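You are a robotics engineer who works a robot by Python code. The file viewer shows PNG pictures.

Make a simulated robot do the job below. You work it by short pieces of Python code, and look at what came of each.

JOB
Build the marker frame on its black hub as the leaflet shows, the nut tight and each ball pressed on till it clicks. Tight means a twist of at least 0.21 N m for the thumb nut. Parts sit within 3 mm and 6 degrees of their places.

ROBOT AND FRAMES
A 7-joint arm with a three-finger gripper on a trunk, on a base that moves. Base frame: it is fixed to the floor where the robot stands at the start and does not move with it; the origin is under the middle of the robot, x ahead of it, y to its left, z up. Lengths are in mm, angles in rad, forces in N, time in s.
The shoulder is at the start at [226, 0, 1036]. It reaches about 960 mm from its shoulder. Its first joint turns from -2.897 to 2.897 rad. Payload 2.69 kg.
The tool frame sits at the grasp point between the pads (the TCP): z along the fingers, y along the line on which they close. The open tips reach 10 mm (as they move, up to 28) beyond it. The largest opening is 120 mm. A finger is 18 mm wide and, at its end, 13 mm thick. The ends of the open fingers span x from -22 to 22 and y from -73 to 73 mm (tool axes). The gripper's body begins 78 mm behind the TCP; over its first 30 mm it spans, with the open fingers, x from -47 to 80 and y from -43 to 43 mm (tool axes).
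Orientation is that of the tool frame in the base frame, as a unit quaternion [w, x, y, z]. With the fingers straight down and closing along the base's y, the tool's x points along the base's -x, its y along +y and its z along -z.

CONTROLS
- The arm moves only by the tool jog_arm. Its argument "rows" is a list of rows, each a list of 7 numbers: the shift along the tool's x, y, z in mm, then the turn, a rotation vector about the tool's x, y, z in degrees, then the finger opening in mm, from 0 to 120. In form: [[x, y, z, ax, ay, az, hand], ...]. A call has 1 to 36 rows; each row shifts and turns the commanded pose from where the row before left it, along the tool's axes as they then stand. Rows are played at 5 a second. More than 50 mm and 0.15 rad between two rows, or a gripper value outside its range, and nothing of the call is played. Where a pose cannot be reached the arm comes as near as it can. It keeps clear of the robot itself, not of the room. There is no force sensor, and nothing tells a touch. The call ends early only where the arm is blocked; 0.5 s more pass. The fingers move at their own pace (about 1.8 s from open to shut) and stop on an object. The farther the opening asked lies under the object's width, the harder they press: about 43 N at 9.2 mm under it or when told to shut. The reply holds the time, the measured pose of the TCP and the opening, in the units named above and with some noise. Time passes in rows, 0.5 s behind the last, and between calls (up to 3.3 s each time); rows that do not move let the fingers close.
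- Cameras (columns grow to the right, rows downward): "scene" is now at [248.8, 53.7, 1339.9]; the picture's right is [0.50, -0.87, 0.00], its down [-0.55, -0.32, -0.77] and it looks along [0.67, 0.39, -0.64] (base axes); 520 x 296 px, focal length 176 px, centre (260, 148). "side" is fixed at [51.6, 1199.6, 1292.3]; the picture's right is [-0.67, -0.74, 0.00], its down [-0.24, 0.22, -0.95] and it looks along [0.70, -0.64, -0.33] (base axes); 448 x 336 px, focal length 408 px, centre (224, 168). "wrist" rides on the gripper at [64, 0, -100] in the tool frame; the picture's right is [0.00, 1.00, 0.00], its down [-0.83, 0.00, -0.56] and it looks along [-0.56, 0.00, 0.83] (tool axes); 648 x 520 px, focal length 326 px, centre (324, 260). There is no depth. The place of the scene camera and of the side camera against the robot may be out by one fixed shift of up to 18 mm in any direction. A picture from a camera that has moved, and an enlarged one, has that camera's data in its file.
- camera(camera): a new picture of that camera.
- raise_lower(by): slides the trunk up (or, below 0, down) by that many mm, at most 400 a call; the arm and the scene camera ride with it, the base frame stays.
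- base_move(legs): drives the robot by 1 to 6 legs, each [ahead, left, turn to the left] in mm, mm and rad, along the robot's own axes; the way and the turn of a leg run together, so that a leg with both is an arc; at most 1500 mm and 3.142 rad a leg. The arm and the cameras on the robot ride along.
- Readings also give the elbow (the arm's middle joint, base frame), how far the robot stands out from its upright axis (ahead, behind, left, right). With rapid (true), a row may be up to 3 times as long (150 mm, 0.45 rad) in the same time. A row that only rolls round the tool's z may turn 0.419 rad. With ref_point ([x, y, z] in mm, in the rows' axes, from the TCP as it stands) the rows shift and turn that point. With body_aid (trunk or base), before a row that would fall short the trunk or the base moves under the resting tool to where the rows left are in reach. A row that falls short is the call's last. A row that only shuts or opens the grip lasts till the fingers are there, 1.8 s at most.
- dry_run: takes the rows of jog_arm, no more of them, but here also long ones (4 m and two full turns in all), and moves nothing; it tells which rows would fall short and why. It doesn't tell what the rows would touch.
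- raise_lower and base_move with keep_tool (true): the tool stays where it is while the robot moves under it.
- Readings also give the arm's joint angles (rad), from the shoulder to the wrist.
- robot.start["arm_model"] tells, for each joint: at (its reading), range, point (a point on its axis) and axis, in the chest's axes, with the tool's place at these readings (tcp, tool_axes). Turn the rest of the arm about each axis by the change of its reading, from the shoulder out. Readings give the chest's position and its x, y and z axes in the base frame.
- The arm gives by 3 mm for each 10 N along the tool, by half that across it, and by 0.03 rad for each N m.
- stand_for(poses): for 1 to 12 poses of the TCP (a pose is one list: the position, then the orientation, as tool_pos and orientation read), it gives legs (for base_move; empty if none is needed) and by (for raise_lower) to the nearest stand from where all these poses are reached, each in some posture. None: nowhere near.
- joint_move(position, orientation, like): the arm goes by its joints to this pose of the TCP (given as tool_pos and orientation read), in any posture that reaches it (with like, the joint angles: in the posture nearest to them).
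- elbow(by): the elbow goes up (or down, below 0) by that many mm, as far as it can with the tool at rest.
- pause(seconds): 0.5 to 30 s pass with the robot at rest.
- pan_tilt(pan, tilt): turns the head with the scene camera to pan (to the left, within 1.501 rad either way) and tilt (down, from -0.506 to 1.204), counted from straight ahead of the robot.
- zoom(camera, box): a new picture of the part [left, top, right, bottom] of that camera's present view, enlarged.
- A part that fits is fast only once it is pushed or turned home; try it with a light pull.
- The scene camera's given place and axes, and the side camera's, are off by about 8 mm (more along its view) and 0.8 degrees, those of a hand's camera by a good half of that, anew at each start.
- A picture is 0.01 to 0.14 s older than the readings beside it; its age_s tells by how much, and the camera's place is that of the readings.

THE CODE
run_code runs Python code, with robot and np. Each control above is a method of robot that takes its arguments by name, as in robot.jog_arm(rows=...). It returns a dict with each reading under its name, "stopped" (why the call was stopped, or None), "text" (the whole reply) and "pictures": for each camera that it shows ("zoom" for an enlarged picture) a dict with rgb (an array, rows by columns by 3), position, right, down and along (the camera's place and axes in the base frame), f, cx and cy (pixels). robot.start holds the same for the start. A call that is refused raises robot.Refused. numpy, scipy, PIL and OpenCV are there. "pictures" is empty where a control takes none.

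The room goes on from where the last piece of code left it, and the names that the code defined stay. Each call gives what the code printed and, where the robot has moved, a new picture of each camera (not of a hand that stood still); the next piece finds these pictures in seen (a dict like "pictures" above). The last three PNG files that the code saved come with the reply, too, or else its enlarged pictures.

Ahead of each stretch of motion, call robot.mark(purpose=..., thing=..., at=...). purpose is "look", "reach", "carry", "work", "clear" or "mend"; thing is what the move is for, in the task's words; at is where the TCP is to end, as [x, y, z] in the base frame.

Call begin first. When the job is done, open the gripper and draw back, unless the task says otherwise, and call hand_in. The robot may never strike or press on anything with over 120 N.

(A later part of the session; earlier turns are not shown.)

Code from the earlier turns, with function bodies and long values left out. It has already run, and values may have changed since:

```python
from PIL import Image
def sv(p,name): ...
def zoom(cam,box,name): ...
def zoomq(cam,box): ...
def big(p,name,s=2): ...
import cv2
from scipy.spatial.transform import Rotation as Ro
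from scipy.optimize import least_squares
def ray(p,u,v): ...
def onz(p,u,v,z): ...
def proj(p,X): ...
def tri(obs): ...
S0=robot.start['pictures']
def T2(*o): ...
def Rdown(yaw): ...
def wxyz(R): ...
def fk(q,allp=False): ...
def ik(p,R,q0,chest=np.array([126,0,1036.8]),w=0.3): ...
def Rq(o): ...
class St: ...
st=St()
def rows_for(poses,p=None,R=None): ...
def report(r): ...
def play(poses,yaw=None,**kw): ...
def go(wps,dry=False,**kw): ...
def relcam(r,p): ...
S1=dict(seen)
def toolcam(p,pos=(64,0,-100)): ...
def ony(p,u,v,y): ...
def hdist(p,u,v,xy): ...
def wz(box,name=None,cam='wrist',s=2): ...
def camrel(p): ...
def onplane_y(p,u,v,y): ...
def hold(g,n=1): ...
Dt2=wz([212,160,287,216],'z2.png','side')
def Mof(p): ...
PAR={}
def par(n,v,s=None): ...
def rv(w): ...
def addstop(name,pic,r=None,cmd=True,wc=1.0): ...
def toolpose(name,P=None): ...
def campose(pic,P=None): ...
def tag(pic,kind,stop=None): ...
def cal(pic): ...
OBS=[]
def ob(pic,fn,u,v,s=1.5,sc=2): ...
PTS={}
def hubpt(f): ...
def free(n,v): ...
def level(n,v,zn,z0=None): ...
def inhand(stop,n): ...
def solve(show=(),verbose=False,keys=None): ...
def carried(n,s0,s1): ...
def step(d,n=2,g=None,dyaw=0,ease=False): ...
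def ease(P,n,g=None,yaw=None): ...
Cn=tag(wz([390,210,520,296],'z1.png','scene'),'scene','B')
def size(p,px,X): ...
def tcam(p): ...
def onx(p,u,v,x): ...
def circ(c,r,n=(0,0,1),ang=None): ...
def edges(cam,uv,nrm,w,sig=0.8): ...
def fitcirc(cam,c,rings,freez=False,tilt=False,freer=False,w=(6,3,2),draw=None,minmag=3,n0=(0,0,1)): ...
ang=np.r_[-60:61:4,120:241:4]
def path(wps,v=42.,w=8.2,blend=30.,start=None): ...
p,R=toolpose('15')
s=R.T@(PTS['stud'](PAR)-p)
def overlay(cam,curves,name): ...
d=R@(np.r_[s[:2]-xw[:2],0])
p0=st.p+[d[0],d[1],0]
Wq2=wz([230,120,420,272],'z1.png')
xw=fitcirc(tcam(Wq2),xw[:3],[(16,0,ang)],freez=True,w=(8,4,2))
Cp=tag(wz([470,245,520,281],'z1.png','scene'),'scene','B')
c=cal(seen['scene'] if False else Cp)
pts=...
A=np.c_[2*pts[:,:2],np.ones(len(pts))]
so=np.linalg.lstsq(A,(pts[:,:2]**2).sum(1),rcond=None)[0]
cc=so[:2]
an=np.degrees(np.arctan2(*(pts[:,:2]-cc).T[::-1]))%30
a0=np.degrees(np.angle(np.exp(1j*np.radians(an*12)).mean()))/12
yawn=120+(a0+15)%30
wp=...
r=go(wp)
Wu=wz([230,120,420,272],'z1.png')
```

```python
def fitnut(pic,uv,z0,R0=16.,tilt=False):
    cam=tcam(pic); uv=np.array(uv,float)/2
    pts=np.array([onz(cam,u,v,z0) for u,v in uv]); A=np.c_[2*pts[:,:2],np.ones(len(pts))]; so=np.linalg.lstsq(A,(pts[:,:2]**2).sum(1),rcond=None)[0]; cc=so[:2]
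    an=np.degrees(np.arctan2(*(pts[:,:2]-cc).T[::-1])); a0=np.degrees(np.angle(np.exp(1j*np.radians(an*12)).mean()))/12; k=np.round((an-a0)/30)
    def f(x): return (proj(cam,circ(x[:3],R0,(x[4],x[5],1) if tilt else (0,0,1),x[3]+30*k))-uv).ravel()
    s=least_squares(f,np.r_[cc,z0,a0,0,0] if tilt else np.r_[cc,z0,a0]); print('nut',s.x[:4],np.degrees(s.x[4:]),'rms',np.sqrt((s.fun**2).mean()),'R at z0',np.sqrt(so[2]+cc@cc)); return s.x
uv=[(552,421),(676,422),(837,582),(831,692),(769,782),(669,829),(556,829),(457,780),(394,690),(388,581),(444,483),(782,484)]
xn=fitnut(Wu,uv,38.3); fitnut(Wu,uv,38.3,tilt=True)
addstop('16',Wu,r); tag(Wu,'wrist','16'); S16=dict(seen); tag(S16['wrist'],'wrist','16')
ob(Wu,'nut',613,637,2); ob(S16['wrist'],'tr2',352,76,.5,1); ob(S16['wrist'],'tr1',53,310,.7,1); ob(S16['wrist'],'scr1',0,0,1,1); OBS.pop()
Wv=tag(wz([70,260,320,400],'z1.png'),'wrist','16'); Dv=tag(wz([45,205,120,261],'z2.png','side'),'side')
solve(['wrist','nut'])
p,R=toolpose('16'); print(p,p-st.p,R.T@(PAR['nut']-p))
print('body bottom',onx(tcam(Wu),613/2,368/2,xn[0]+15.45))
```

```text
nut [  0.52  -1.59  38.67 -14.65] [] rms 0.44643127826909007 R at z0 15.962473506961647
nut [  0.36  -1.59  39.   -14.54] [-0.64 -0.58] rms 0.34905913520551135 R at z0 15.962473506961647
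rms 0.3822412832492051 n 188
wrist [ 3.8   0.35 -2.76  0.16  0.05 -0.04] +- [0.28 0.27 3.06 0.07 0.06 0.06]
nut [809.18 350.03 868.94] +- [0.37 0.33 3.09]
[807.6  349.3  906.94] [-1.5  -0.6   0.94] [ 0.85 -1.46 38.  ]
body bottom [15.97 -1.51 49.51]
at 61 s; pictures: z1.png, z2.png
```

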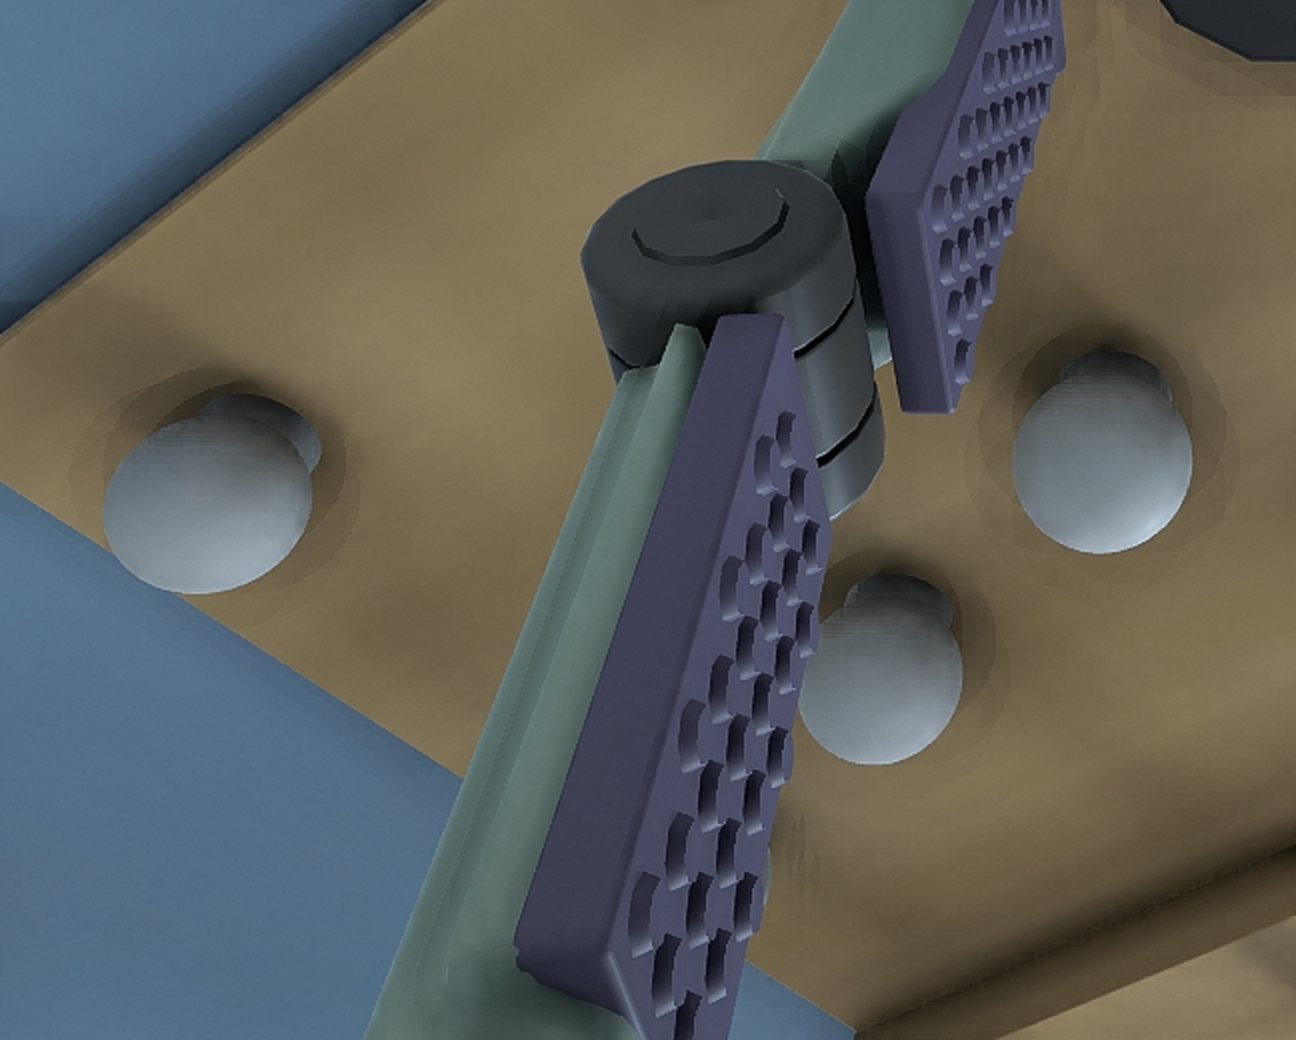

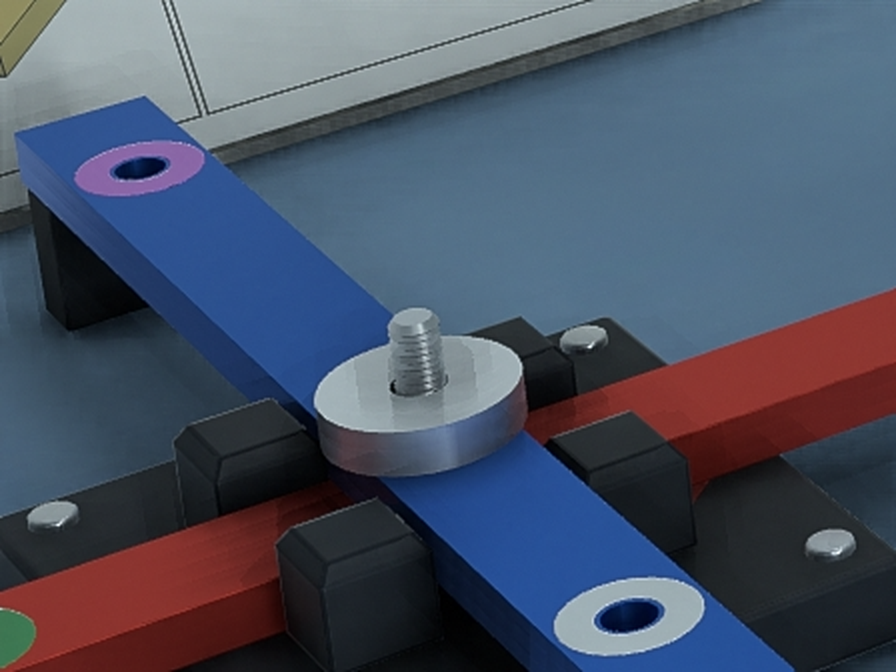

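```python
ob(Wv,'B1',209,505,3);ob(Wv,'B4',1102,460,3)
P=st.p+R@np.array([0.6,-1.4,0])+[0,0,-21.3]
poses,yw=ease(P,4,g=38,yaw=st.yaw-0.3)
r=play(poses+[(P,Rdown(yw),20),(P,Rdown(yw),20)],yw)
Wx=wz([230,130,420,282],'z1.png'); camrel(Wx)
```

```text
t 63.3 stop None tcp [811.7, 351.3, 885.9] err [1.29 0.62 1.2 ] rot err [-0.   -0.   -0.07] gap 30.7 q [-0.176, 1.838, 1.6, 1.679, 1.311, 1.515, -0.867] elbow [752.7, 707.5, 1134.5]
cam vs cmd [  62.02    1.34 -100.1 ] [0.0041, 1.0, 0.001] [-0.5557, 0.0014, 0.8313]
at 63 s; pictures: scene, wrist, side, z1.png
```

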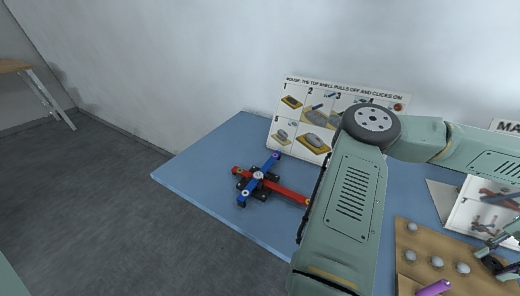

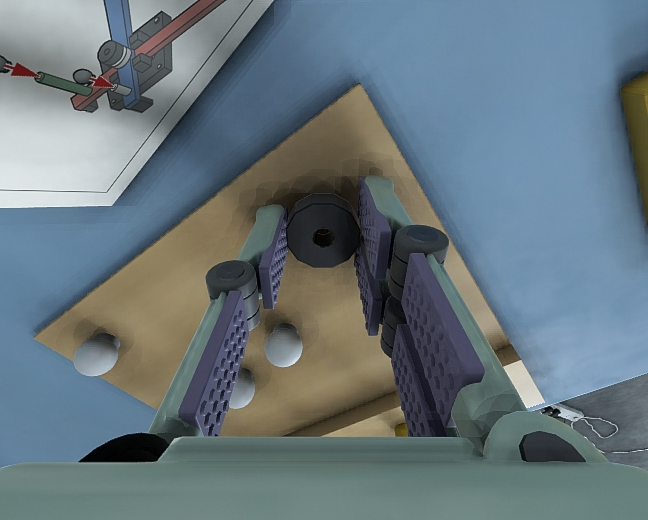

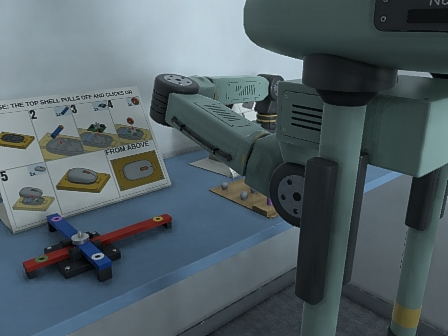

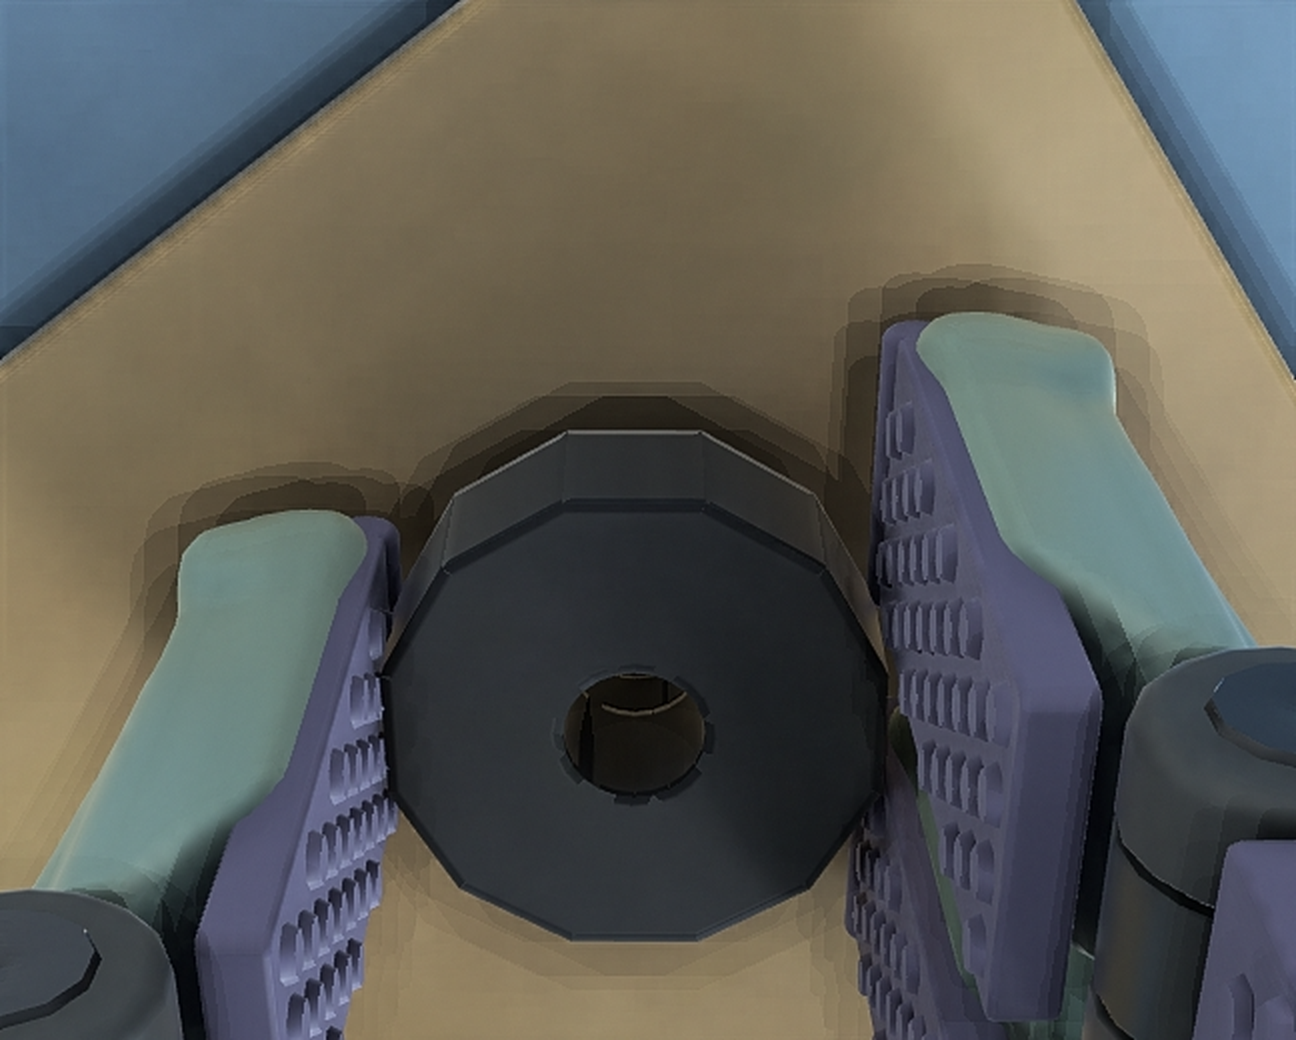

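```python
uv=[(565,499),(705,500),(826,567),(889,673),(881,790),(808,888),(697,940),(571,939),(460,886),(389,789),(381,673),(443,566)]
xn=fitnut(Wx,uv,17); fitnut(Wx,uv,17,tilt=True)
wp=[(st.p+[0,0,30],st.yaw,20,20),([800,380,965],160,20),([765,800,985],285,20),([750.9,938.1,975],312,20),([750.9,938.1,957],312,20,20),([750.9,938.1,941],312,20,7)]
Q=go(wp,dry=True)
if len(Q)<=36:
    robot.mark(purpose='carry',thing='thumb nut',at=[750.9,938.1,941])
    r=go(wp); print(r['text'])
    Wy=wz([230,130,420,282],'z1.png'); Wz=wz([100,0,560,368],'z2.png'); Dz=wz([40,195,130,263],'z3.png','side'); camrel(Wy)
```

```text
nut [ -0.34   0.06  17.11 -14.88] [] rms 0.4936474871984062 R at z0 15.994576881193979
nut [ -0.52   0.06  17.43 -14.88] [-0.66  0.  ] rms 0.4078502039307494 R at z0 15.994576881193979
27 every row is in reach
t 69.0 stop None tcp [749.6, 937.2, 944.4] err [-1.3 -0.9  3.4] rot err [ 0.21 -0.09 -0.01] gap 30.7 q [-1.689, 1.876, 1.382, 1.988, 1.22, 1.613, -2.649] elbow [400.8, 1027.4, 1149.1]
time: 69.0
tool_pos: [749.6, 937.2, 944.4]
orientation: [0.0, 0.407, 0.914, 0.002]
finger_gap: 30.7
joint angles: [-1.689, 1.876, 1.382, 1.988, 1.22, 1.613, -2.649]
elbow: [400.8, 1027.4, 1149.1]
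joints allow a turn about the tool's z of: [5.585, -0.349]
trunk travel left (down, up): [-614.0, -1.0]
robot x, y, heading: [177.5, 686.8, -0.013]
stands out: [619.0, 306.0, 414.0, 306.0]
chest position: [303.4, 686.0, 1037.3]
chest axes: [[0.9999, -0.0108, 0.0], [0.0108, 0.9999, 0.0], [0.0, 0.0, 1.0]]
head pan, tilt: [0.524, 0.691]
cam vs cmd [  65.72   -2.45 -101.7 ] [0.0049, 1.0, -0.0035] [-0.5556, 0.0057, 0.8315]
at 69 s; pictures: scene, wrist, side, z1.png, z2.png, z3.png
```

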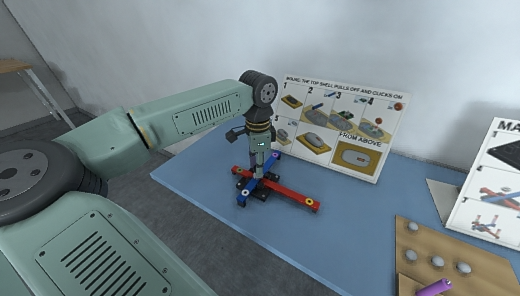

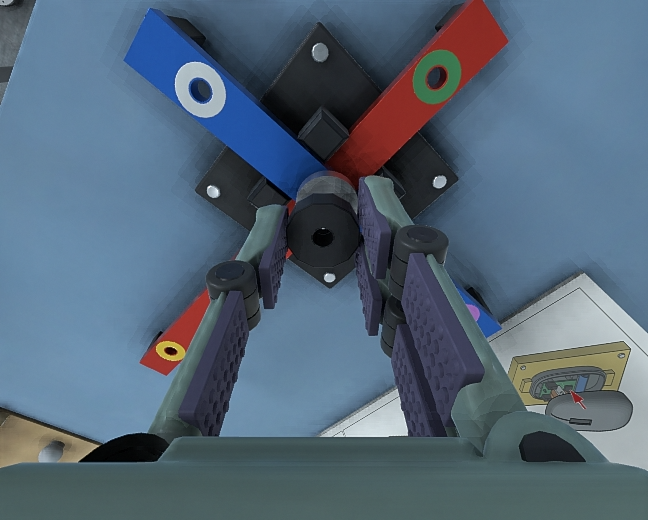

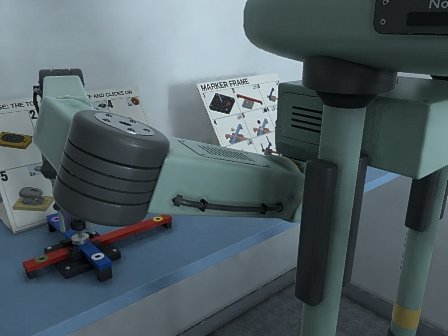

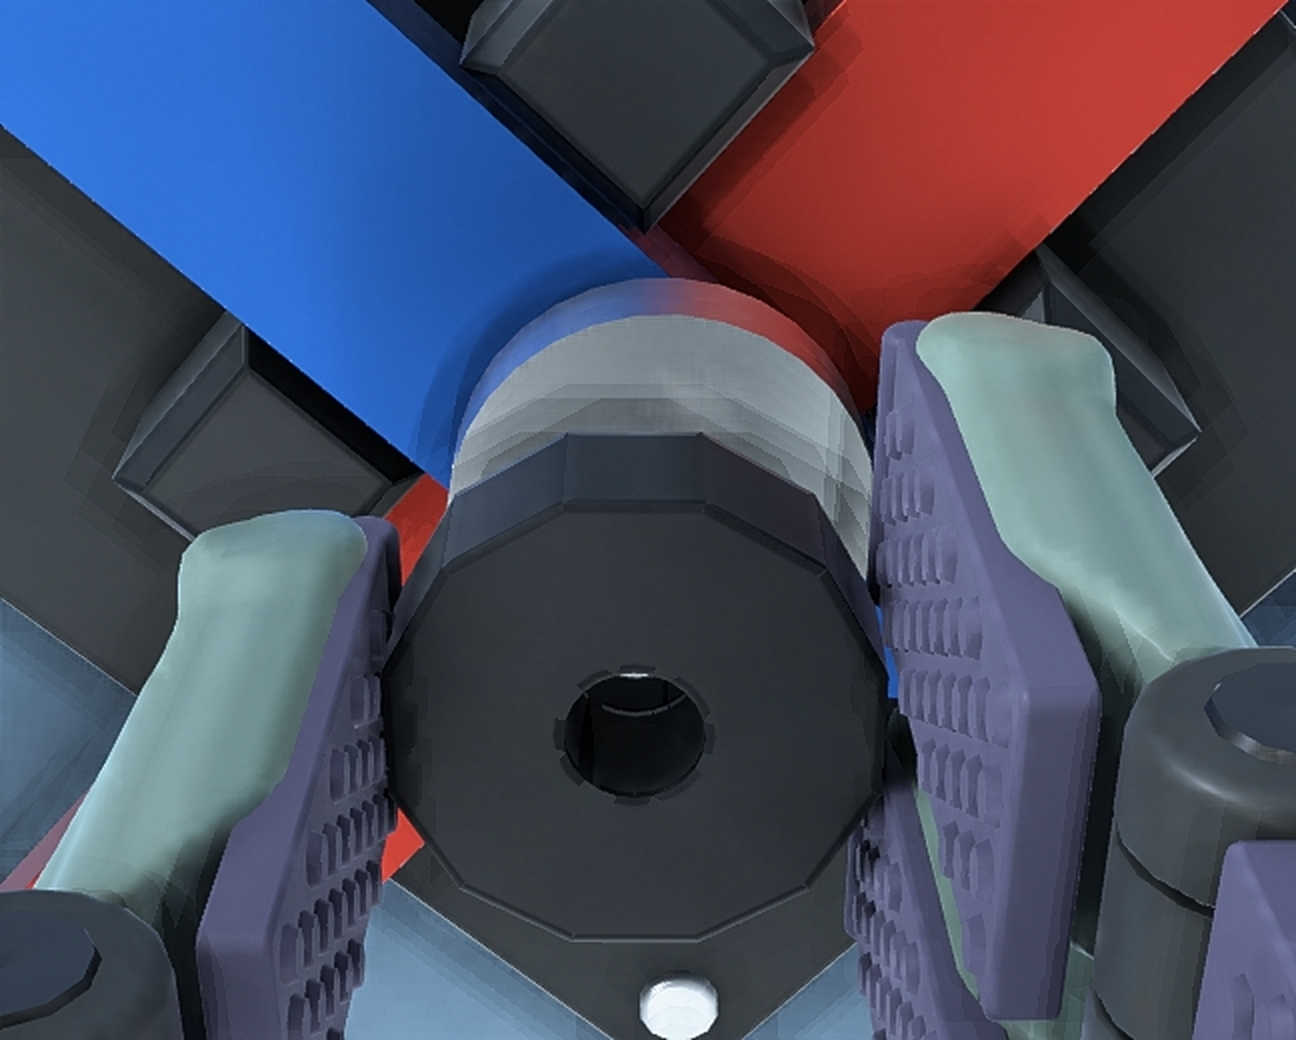

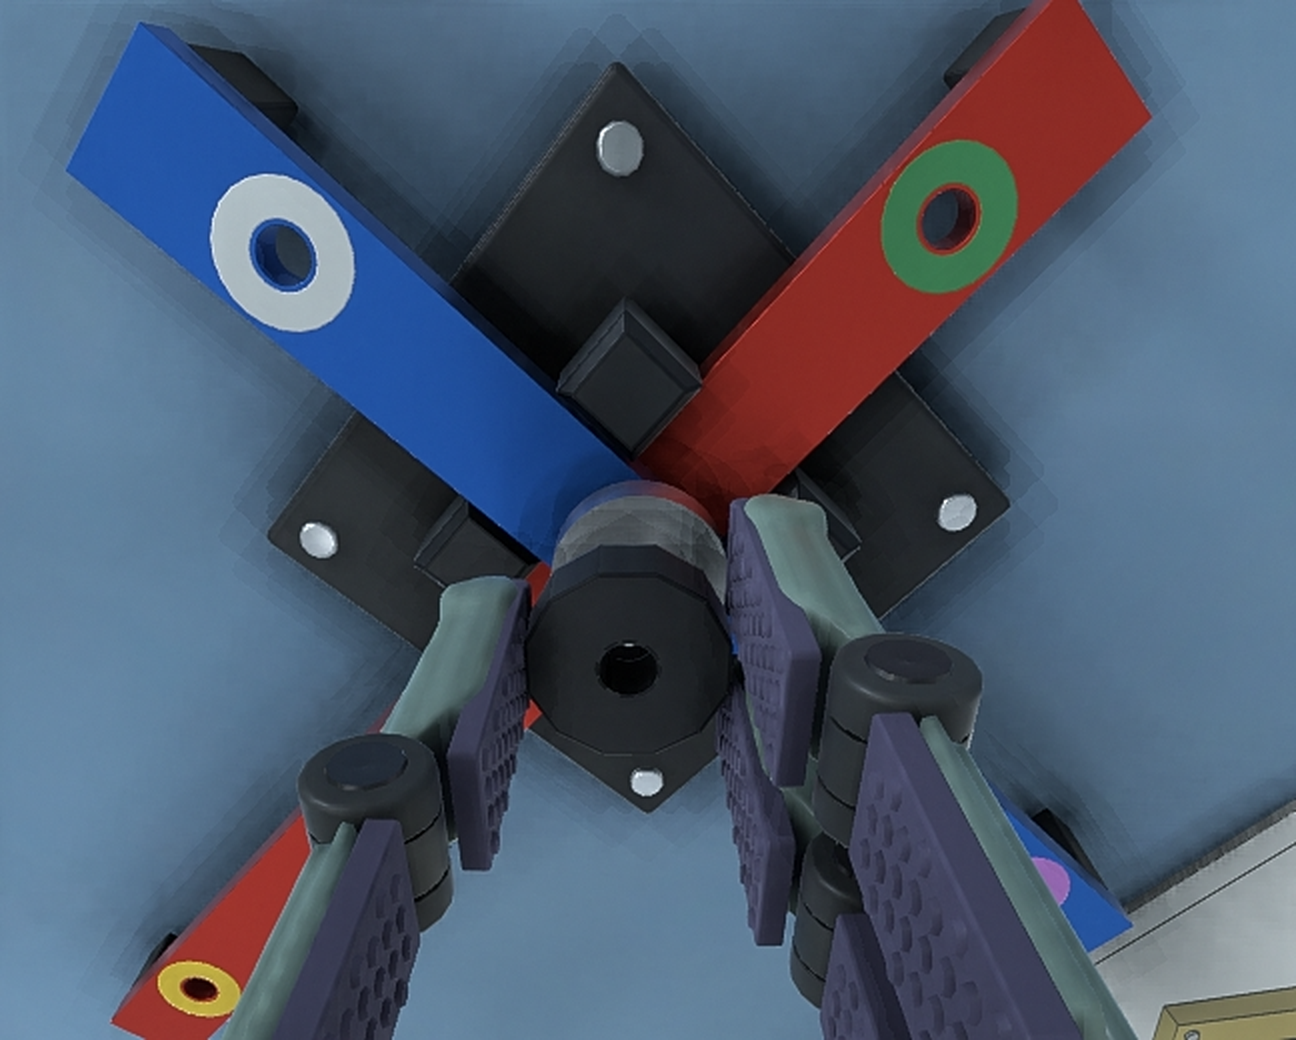

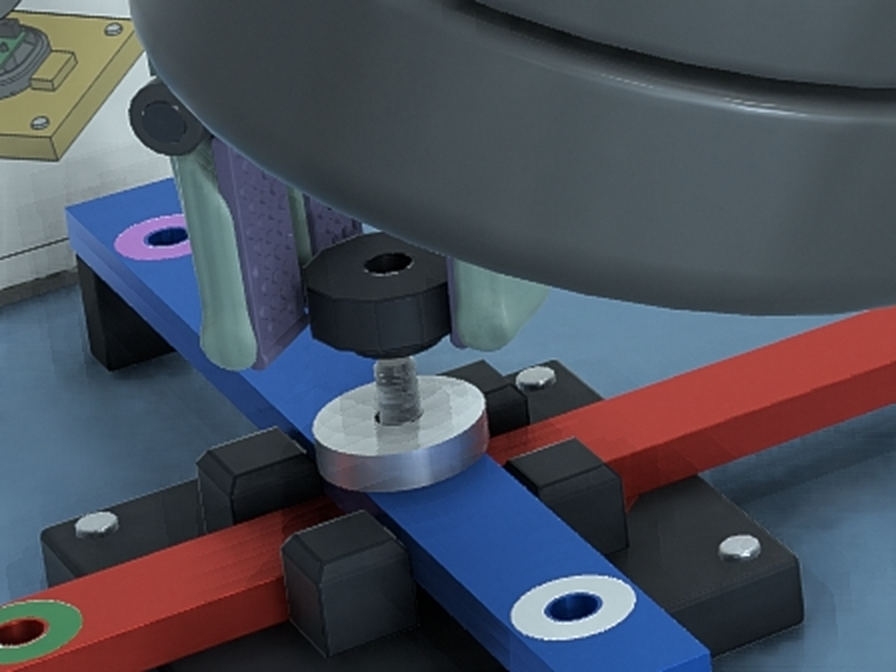

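```python
addstop('17',Wy,r,wc=0.4); tag(Wy,'wrist','17');tag(Wz,'wrist','17'); tag(Dz,'side')
for n,uv in {'s-+':(619,149),'s--':(317,540),'s++':(958,513),'s+-':(647,782),'Wh':(283,255),'G':(949,218),'Y':(199,989)}.items(): ob(Wz,n,*uv,s=1.2)
solve(['wrist','hub','Wh','G','Y'])
p,R=toolpose('17'); s=R.T@(PTS['stud'](PAR)-p); print(p,p-st.p,(Ro.from_matrix(R)*st.R.inv()).as_rotvec(degrees=True),'stud in tool',s)
print('nut hole predicted in side',2*proj(cal(Dz),p+R@(xn[:3]-[0,0,0.6])))
```

```text
rms 0.39041212531586805 n 197
wrist [ 3.8   0.35 -2.74  0.15  0.06 -0.04] +- [0.27 0.27 3.06 0.07 0.06 0.06]
hub [750.96 938.25 864.48  -0.31] +- [0.28 0.28 3.08 0.07]
Wh [675.69 939.17] +- [0.3  0.31]
G [ 751.26 1013.54] +- [0.32 0.34]
Y [749.53 763.36] +- [0.34 0.35]
[749.26 937.81 942.43] [-1.64 -0.29  1.43] [ 0.12 -0.1   0.15] stud in tool [-0.83  1.45 37.81]
nut hole predicted in side [387.93 263.05]
at 69 s; pictures: none, as the robot has not moved
```

```python
d=R@(np.r_[s[:2]-xn[:2],0]); print(d)
r=step([d[0],d[1],-3.6],2)
NS=[17]
def blob(pic,X,rad=5.5):
    c=cal(pic); uv=proj(c,X); k=pic['f']/((X-c['position'])@c['along']); im=np.asarray(pic['rgb'],float).mean(2); H,W=im.shape
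    for it in range(3):
        yy,xx=np.mgrid[:H,:W]; m=(xx+.5-uv[0])**2+(yy+.5-uv[1])**2<(rad*k)**2
        if m.sum()<10: return None
        lo,hi=np.percentile(im[m],[15,97]); b=m&(im>lo+0.35*(hi-lo))
        uv=np.array([xx[b].mean()+.5,yy[b].mean()+.5])
    return uv,b.sum()/k**2,hi-lo
def visible(pic,X,marg=14):
    """not hidden by fingers/body (rough), inside the picture"""
    return True
def locate(names,box=[100,0,560,368],wc=0.4,draw='z2.png',zs=None):
    NS[0]+=1; nm=str(NS[0]); pic=zoomq('wrist',box); addstop(nm,pic,st.last,wc=wc); tag(pic,'wrist',nm)
    im=cv2.resize(np.ascontiguousarray(pic['rgb']).astype(np.uint8),None,fx=2,fy=2,interpolation=cv2.INTER_CUBIC)
    n0=len(OBS)
    for n in names:
        X=PTS[n](PAR)
        if n[0]=='s':
            b=blob(pic,X)
            if b is None: continue
            uv=b[0]; print(n,2*uv,'area %.0f contrast %.0f'%b[1:])
        else:
            x=fitcirc(cal(pic),X,[(11.0,0,None)],freer=True,w=(7,3,2)); uv=proj(cal(pic),x[:3])
        ob(pic,n,uv[0]*2,uv[1]*2,1.2); cv2.drawMarker(im,(int(uv[0]*2),int(uv[1]*2)),(255,0,255),cv2.MARKER_CROSS,14,1)
    keep=OBS[:n0]; OBS[:]=OBS[n0:]; solve(keys=['stop_'+nm]); OBS[:]=keep+OBS
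    p,R=toolpose(nm); print('stop',nm,'tool',p,'vs cmd',p-st.p,(Ro.from_matrix(R)*st.R.inv()).as_rotvec(degrees=True))
    if draw: Image.fromarray(im).save(draw)
    return p,R,pic
p,R,pic=locate(['s-+','s--','s++','s+-','Wh','G'])
s=R.T@(PTS['stud'](PAR)-p); print('stud in tool',s)
Dz=wz([40,195,130,263],'z3.png','side')
```

```text
[1.36 0.57 0.  ]
t 69.8 stop None tcp [751.5, 939.4, 939.7] err [-0.76  0.73  2.3 ] rot err [ 0.16 -0.2  -0.01] gap 30.7 q [-1.684, 1.871, 1.391, 1.984, 1.229, 1.607, -2.648] elbow [402.2, 1031.9, 1149.7]
s-+ [605.03 144.98] area 54 contrast 134
s-- [301.02 545.22] area 41 contrast 190
s++ [951.51 516.68] area 44 contrast 164
s+- [636.98 790.56] area 38 contrast 172
fit c [675.84 939.47 884.48] tilt deg [0. 0.] scale 0.996 mad 0.09 n 90
fit c [ 751.49 1013.74  874.59] tilt deg [0. 0.] scale 0.991 mad 0.11 n 90
rms 0.4854347335724923 n 6
stop 18 tool [751.19 939.06 938.7 ] vs cmd [-1.07  0.4   1.3 ] [ 0.12 -0.15  0.13]
stud in tool [-0.45 -0.83 34.07]
at 70 s; pictures: scene, wrist, side, z2.png, z3.png
```

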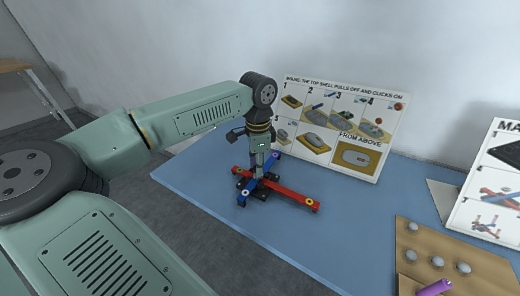

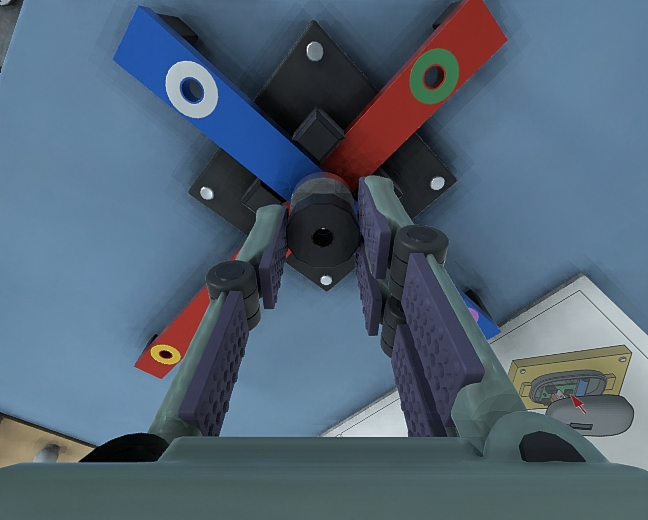

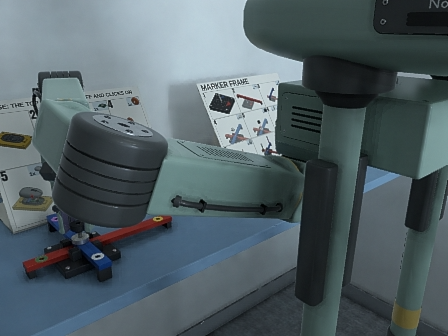

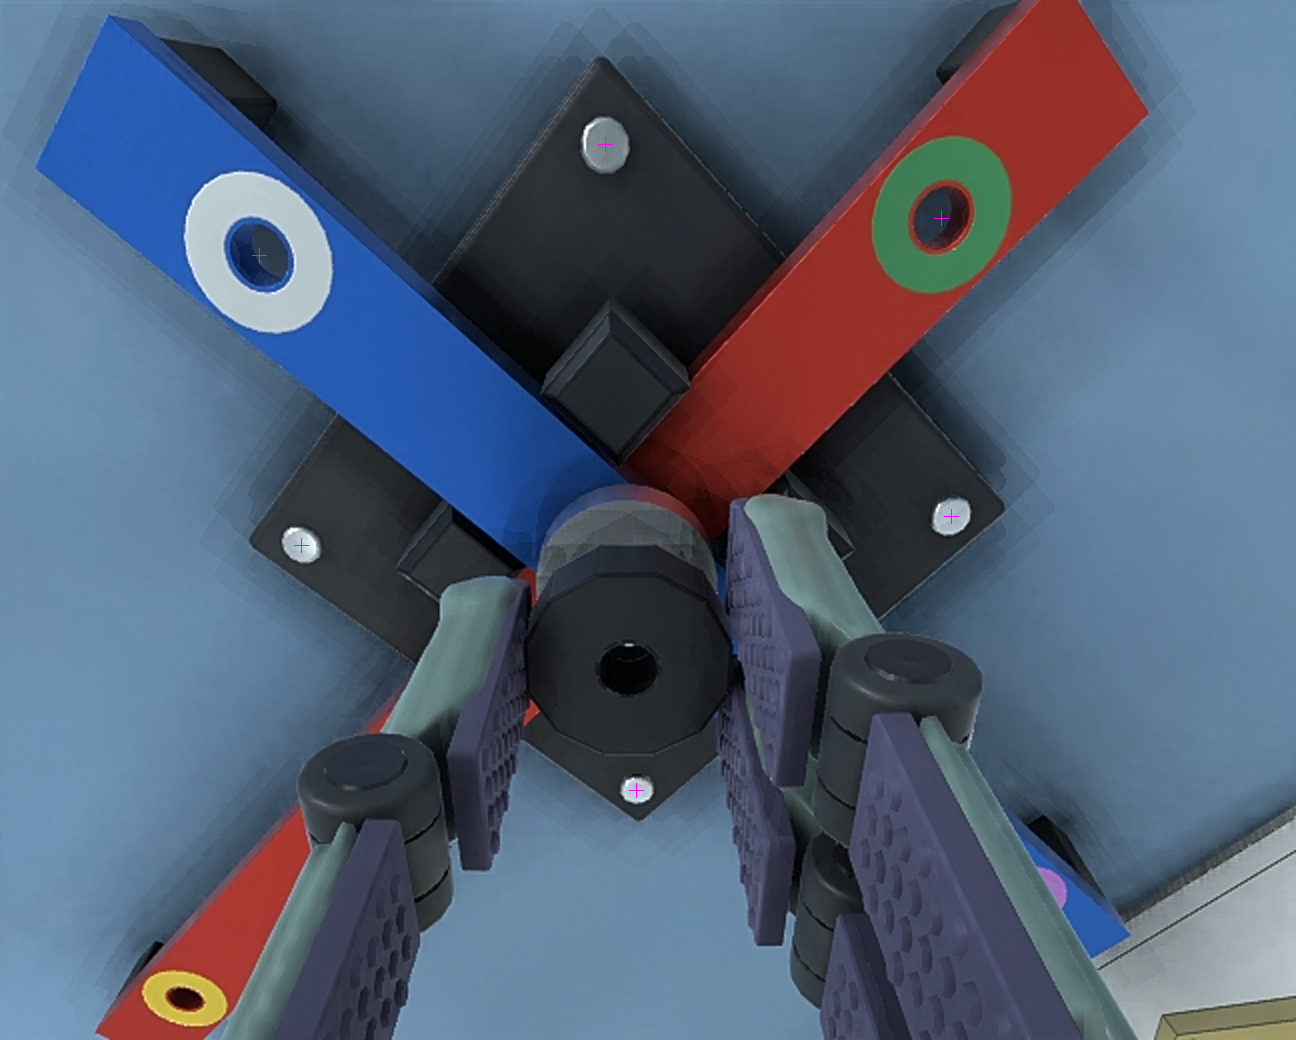

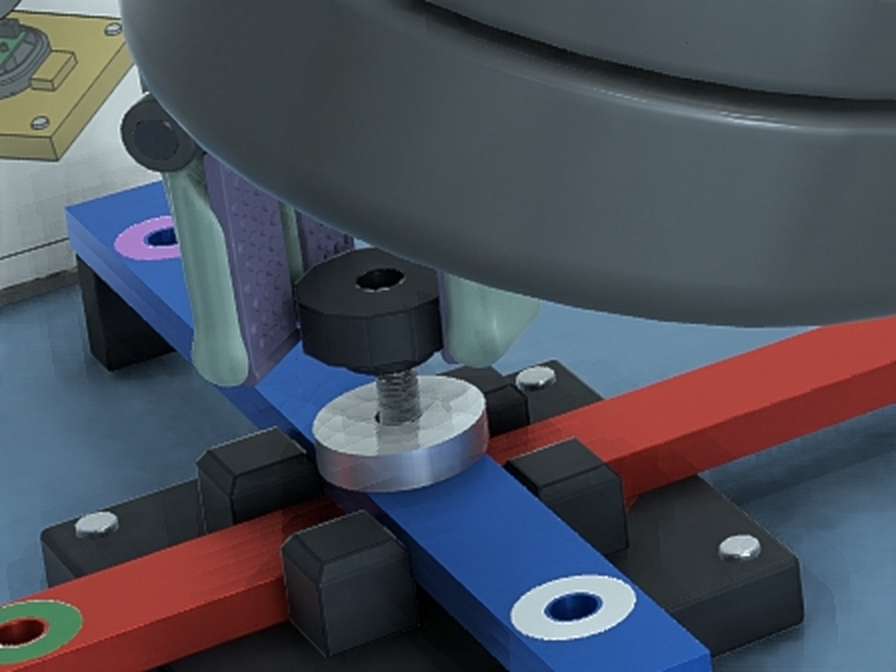

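```python
d=R@(np.r_[s[:2]-xn[:2],0])*0.85; p0=st.p+[d[0],d[1],0]
robot.mark(purpose='work',thing='thumb nut',at=list(map(float,p0+[0,0,-5.5])))
r=play([(p0+[0,0,-dz],st.R,20) for dz in (0.3,1.3,2.7,4.2,5.5,5.5)])
p,R,pic=locate(['s-+','s--','s++','s+-','Wh','G'],draw=None,wc=0.1)
s=R.T@(PTS['stud'](PAR)-p); print('stud in tool',s)
Wy2=wz([230,130,420,282],'z1.png'); Dz=wz([40,195,130,263],'z3.png','side')
```

```text
t 71.2 stop None tcp [752.5, 937.9, 934.4] err [ 0.74 -0.19  2.5 ] rot err [ 0.21 -0.09 -0.01] gap 30.7 q [-1.684, 1.866, 1.401, 1.99, 1.236, 1.6, -2.649] elbow [403.7, 1029.2, 1148.6]
s-+ [605.5  144.77] area 55 contrast 123
s-- [293.63 554.47] area 42 contrast 182
s++ [960.61 525.7 ] area 44 contrast 160
s+- [637.84 803.9 ] area 36 contrast 180
fit c [675.12 939.09 884.48] tilt deg [0. 0.] scale 1.001 mad 0.09 n 90
fit c [ 751.14 1013.72  874.59] tilt deg [0. 0.] scale 0.996 mad 0.10 n 90
rms 0.5356907590377153 n 6
stop 19 tool [751.18 938.82 933.55] vs cmd [-0.58  0.73  1.65] [ 0.15 -0.11  0.14]
stud in tool [-0.3  -0.64 28.92]
at 71 s; pictures: scene, wrist, side, z1.png, z3.png
```

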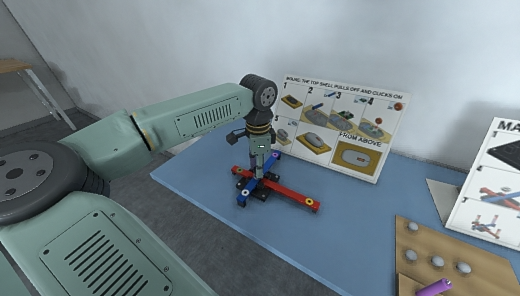

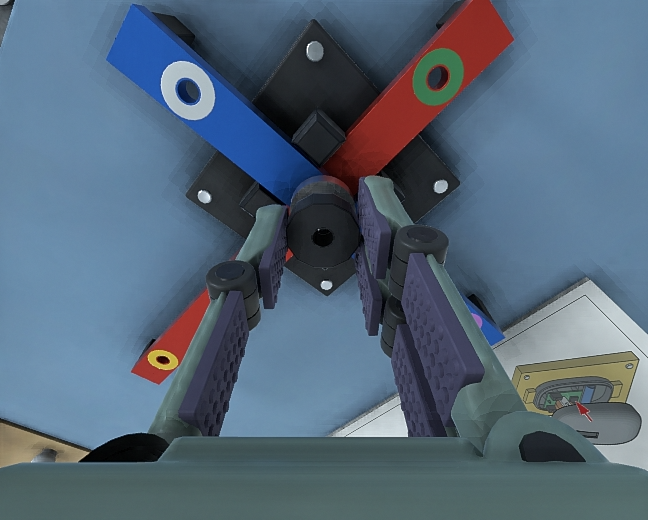

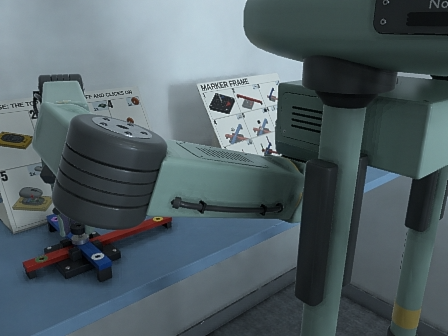

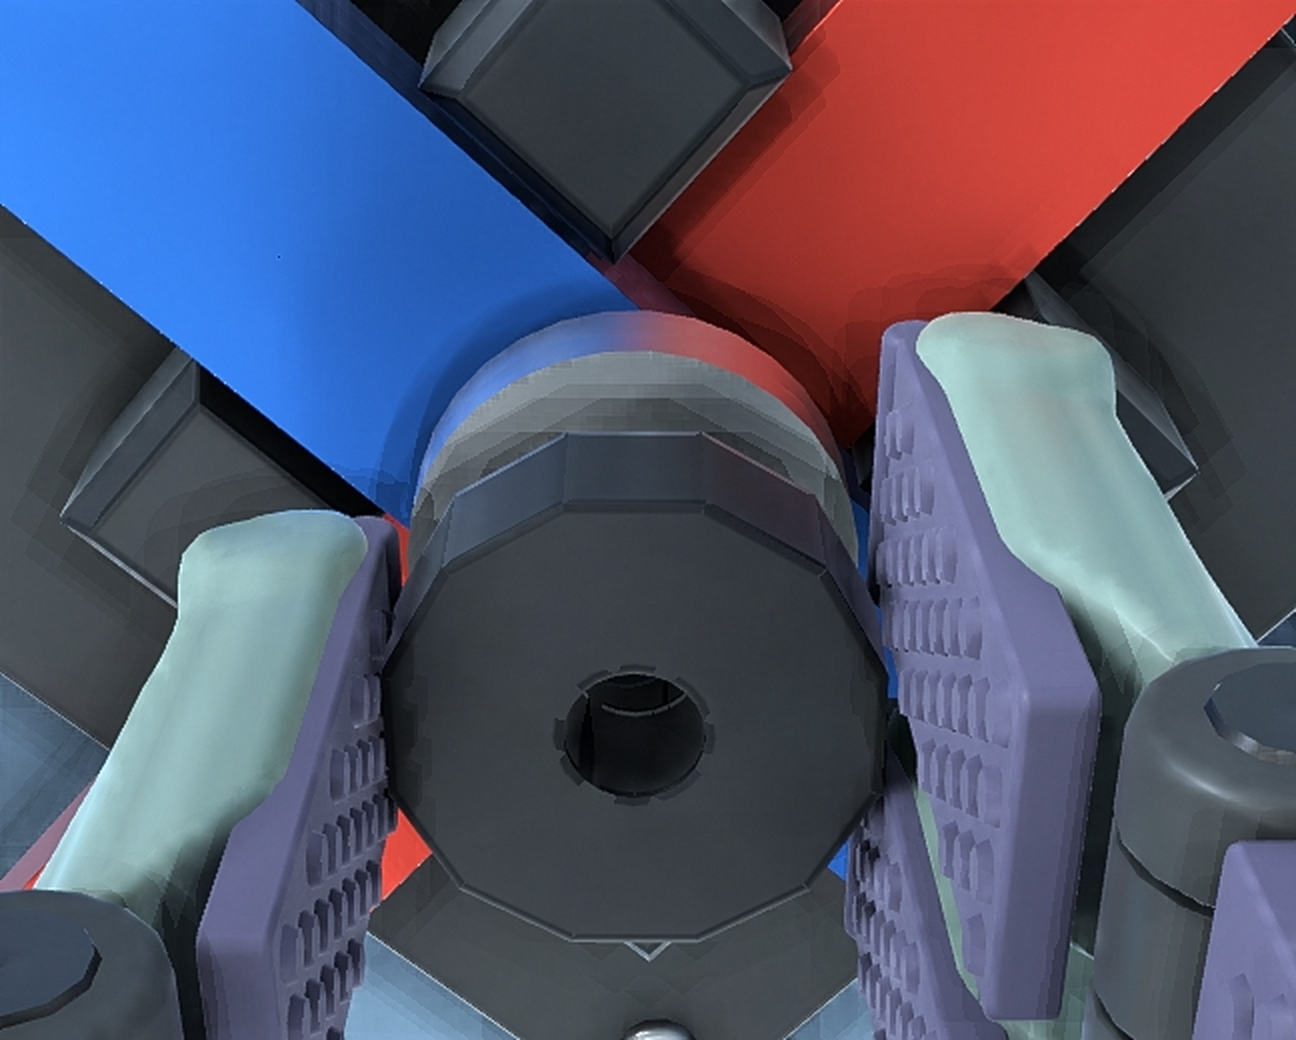

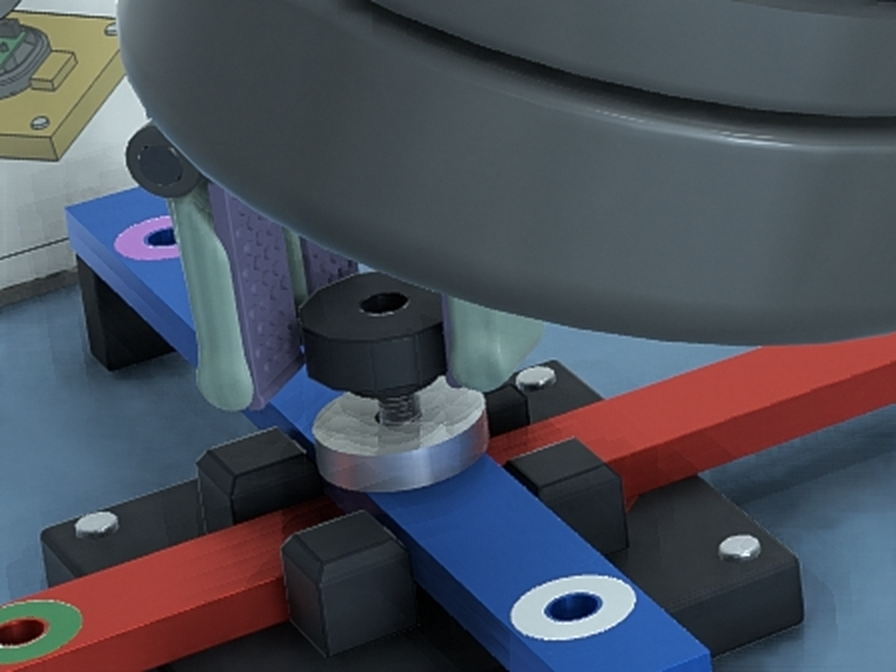

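```python
d=R@np.array([0,-0.5,0]); p0=st.p+[d[0],d[1],0]
r=play([(p0+[0,0,-dz],st.R,20) for dz in (1,2,3,3)])
p,R,pic=locate(['s-+','s--','s++','s+-','Wh','G'],draw=None,wc=0.1)
s=R.T@(PTS['stud'](PAR)-p); print('stud in tool',s)
Wy2=wz([230,130,420,282],'z1.png'); Dz=wz([40,195,130,263],'z3.png','side')
```

```text
t 72.3 stop None tcp [751.0, 937.6, 931.2] err [-0.39 -0.16  2.3 ] rot err [ 0.21 -0.09 -0.01] gap 30.7 q [-1.684, 1.864, 1.407, 1.993, 1.241, 1.595, -2.653] elbow [399.0, 1026.0, 1145.3]
s-+ [609.48 145.76] area 54 contrast 140
s-- [292.56 562.11] area 41 contrast 174
s++ [969.68 533.56] area 44 contrast 159
s+- [641.27 813.77] area 38 contrast 168
fit c [675.38 939.13 884.48] tilt deg [0. 0.] scale 1.000 mad 0.08 n 90
fit c [ 751.42 1013.82  874.59] tilt deg [0. 0.] scale 0.998 mad 0.10 n 90
rms 0.5659477644100055 n 6
stop 20 tool [750.6  938.42 930.06] vs cmd [-0.79  0.66  1.16] [ 0.17 -0.08  0.16]
stud in tool [-0.4   0.07 25.43]
at 72 s; pictures: scene, wrist, side, z1.png, z3.png
```

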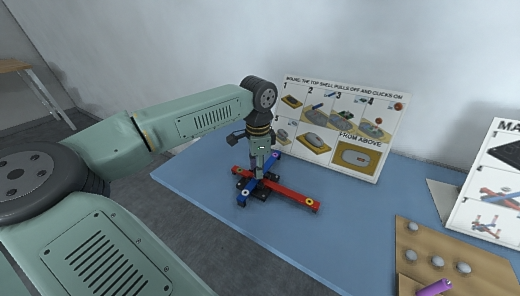

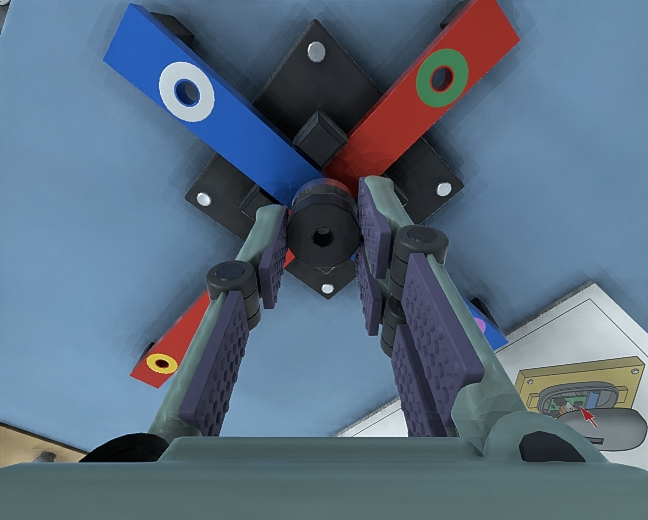

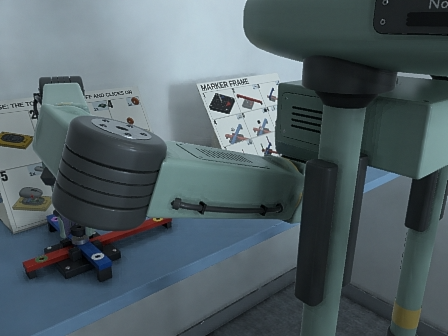

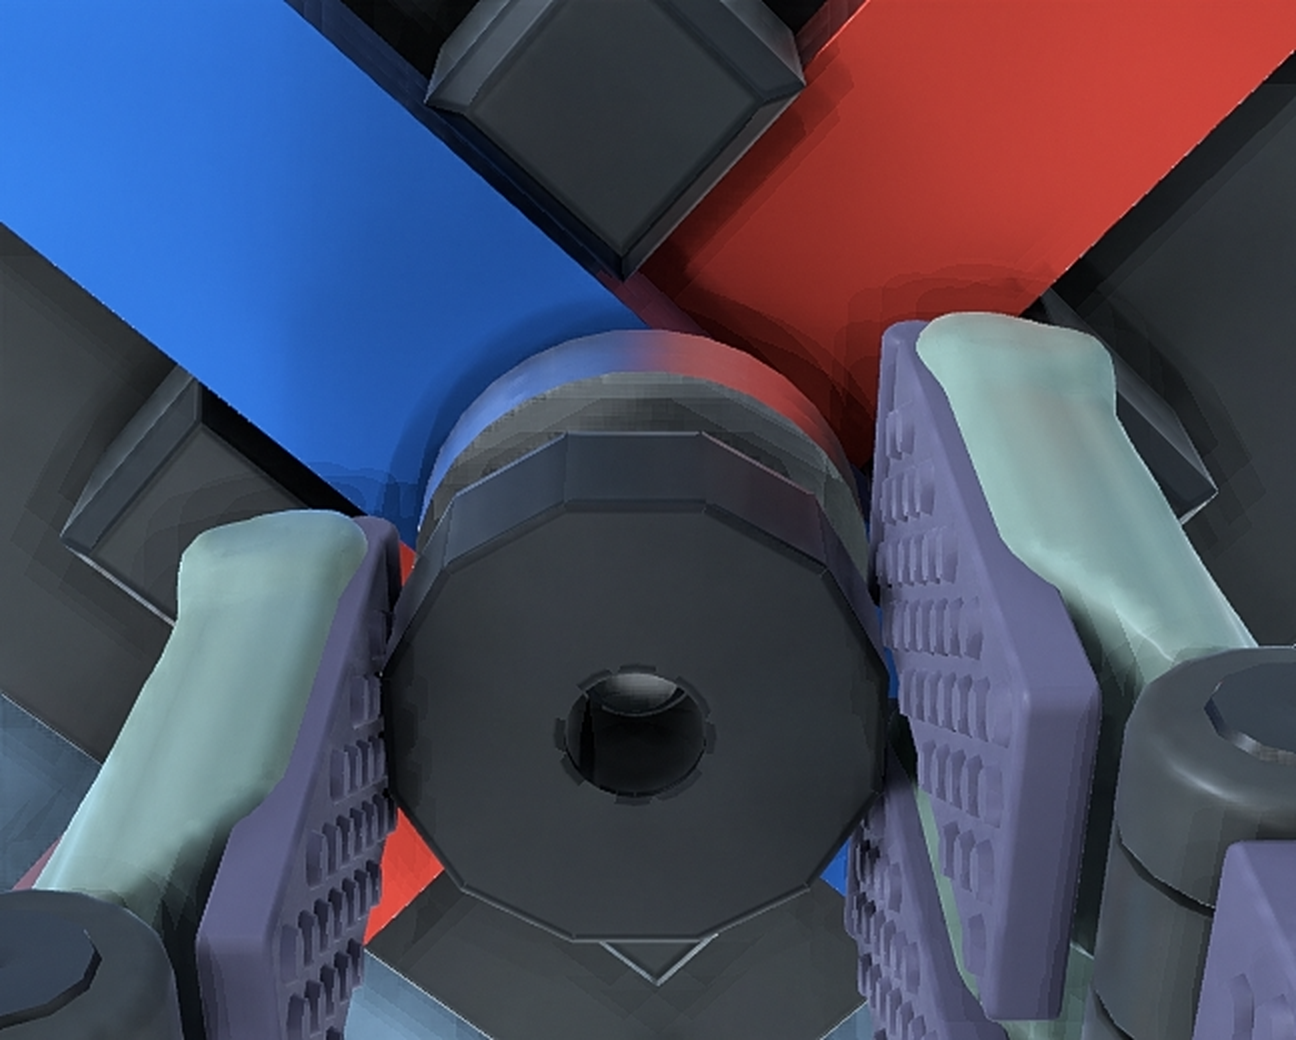

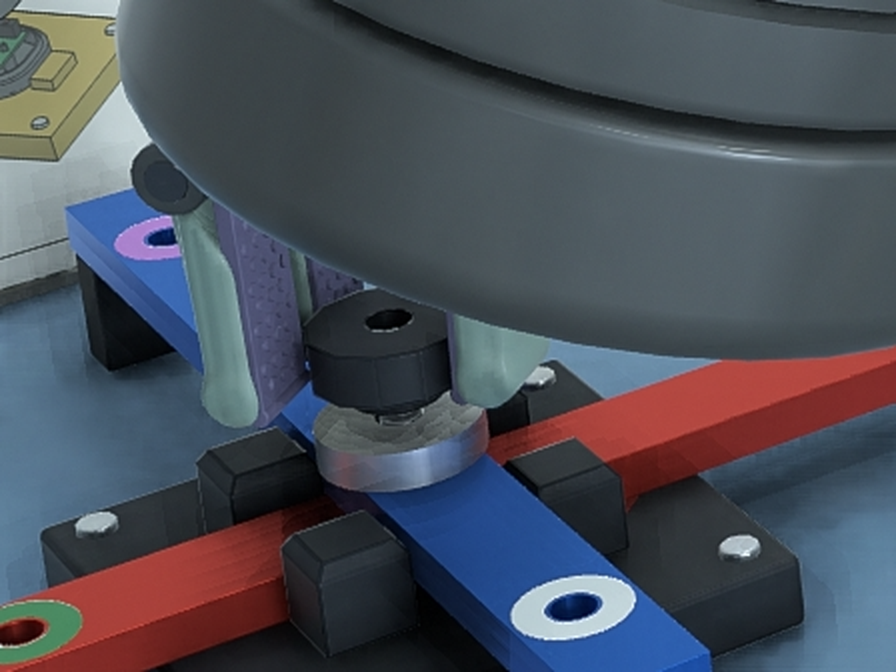

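```python
p0=st.p.copy()
r=play([(p0+[0,0,-dz],st.R,20) for dz in (1.2,2.4,3.5,3.5)])
p,R,pic=locate(['s-+','s--','s++','s+-','Wh','G'],draw=None,wc=0.1)
s=R.T@(PTS['stud'](PAR)-p); print('stud in tool',s)
Wy2=wz([230,130,420,282],'z1.png'); Dz=wz([40,195,130,263],'z3.png','side')
```

```text
t 73.2 stop None tcp [751.0, 937.6, 931.2] err [-0.39 -0.16  5.8 ] rot err [ 0.15  0.06 -0.01] gap 30.7 q [-1.682, 1.862, 1.408, 1.991, 1.241, 1.597, -2.653] elbow [404.1, 1030.3, 1145.0]
s-+ [610.02 146.32] area 54 contrast 142
s-- [292.99 562.04] area 41 contrast 185
s++ [969.92 533.84] area 45 contrast 167
s+- [641.67 813.73] area 36 contrast 186
fit c [675.39 939.22 884.48] tilt deg [0. 0.] scale 0.998 mad 0.07 n 90
fit c [ 751.31 1013.79  874.59] tilt deg [0. 0.] scale 0.995 mad 0.10 n 90
rms 0.5047937687161587 n 6
stop 21 tool [750.63 938.46 930.06] vs cmd [-0.76  0.71  4.66] [0.11 0.01 0.16]
stud in tool [-0.42  0.06 25.43]
at 73 s; pictures: scene, wrist, side, z1.png, z3.png
```

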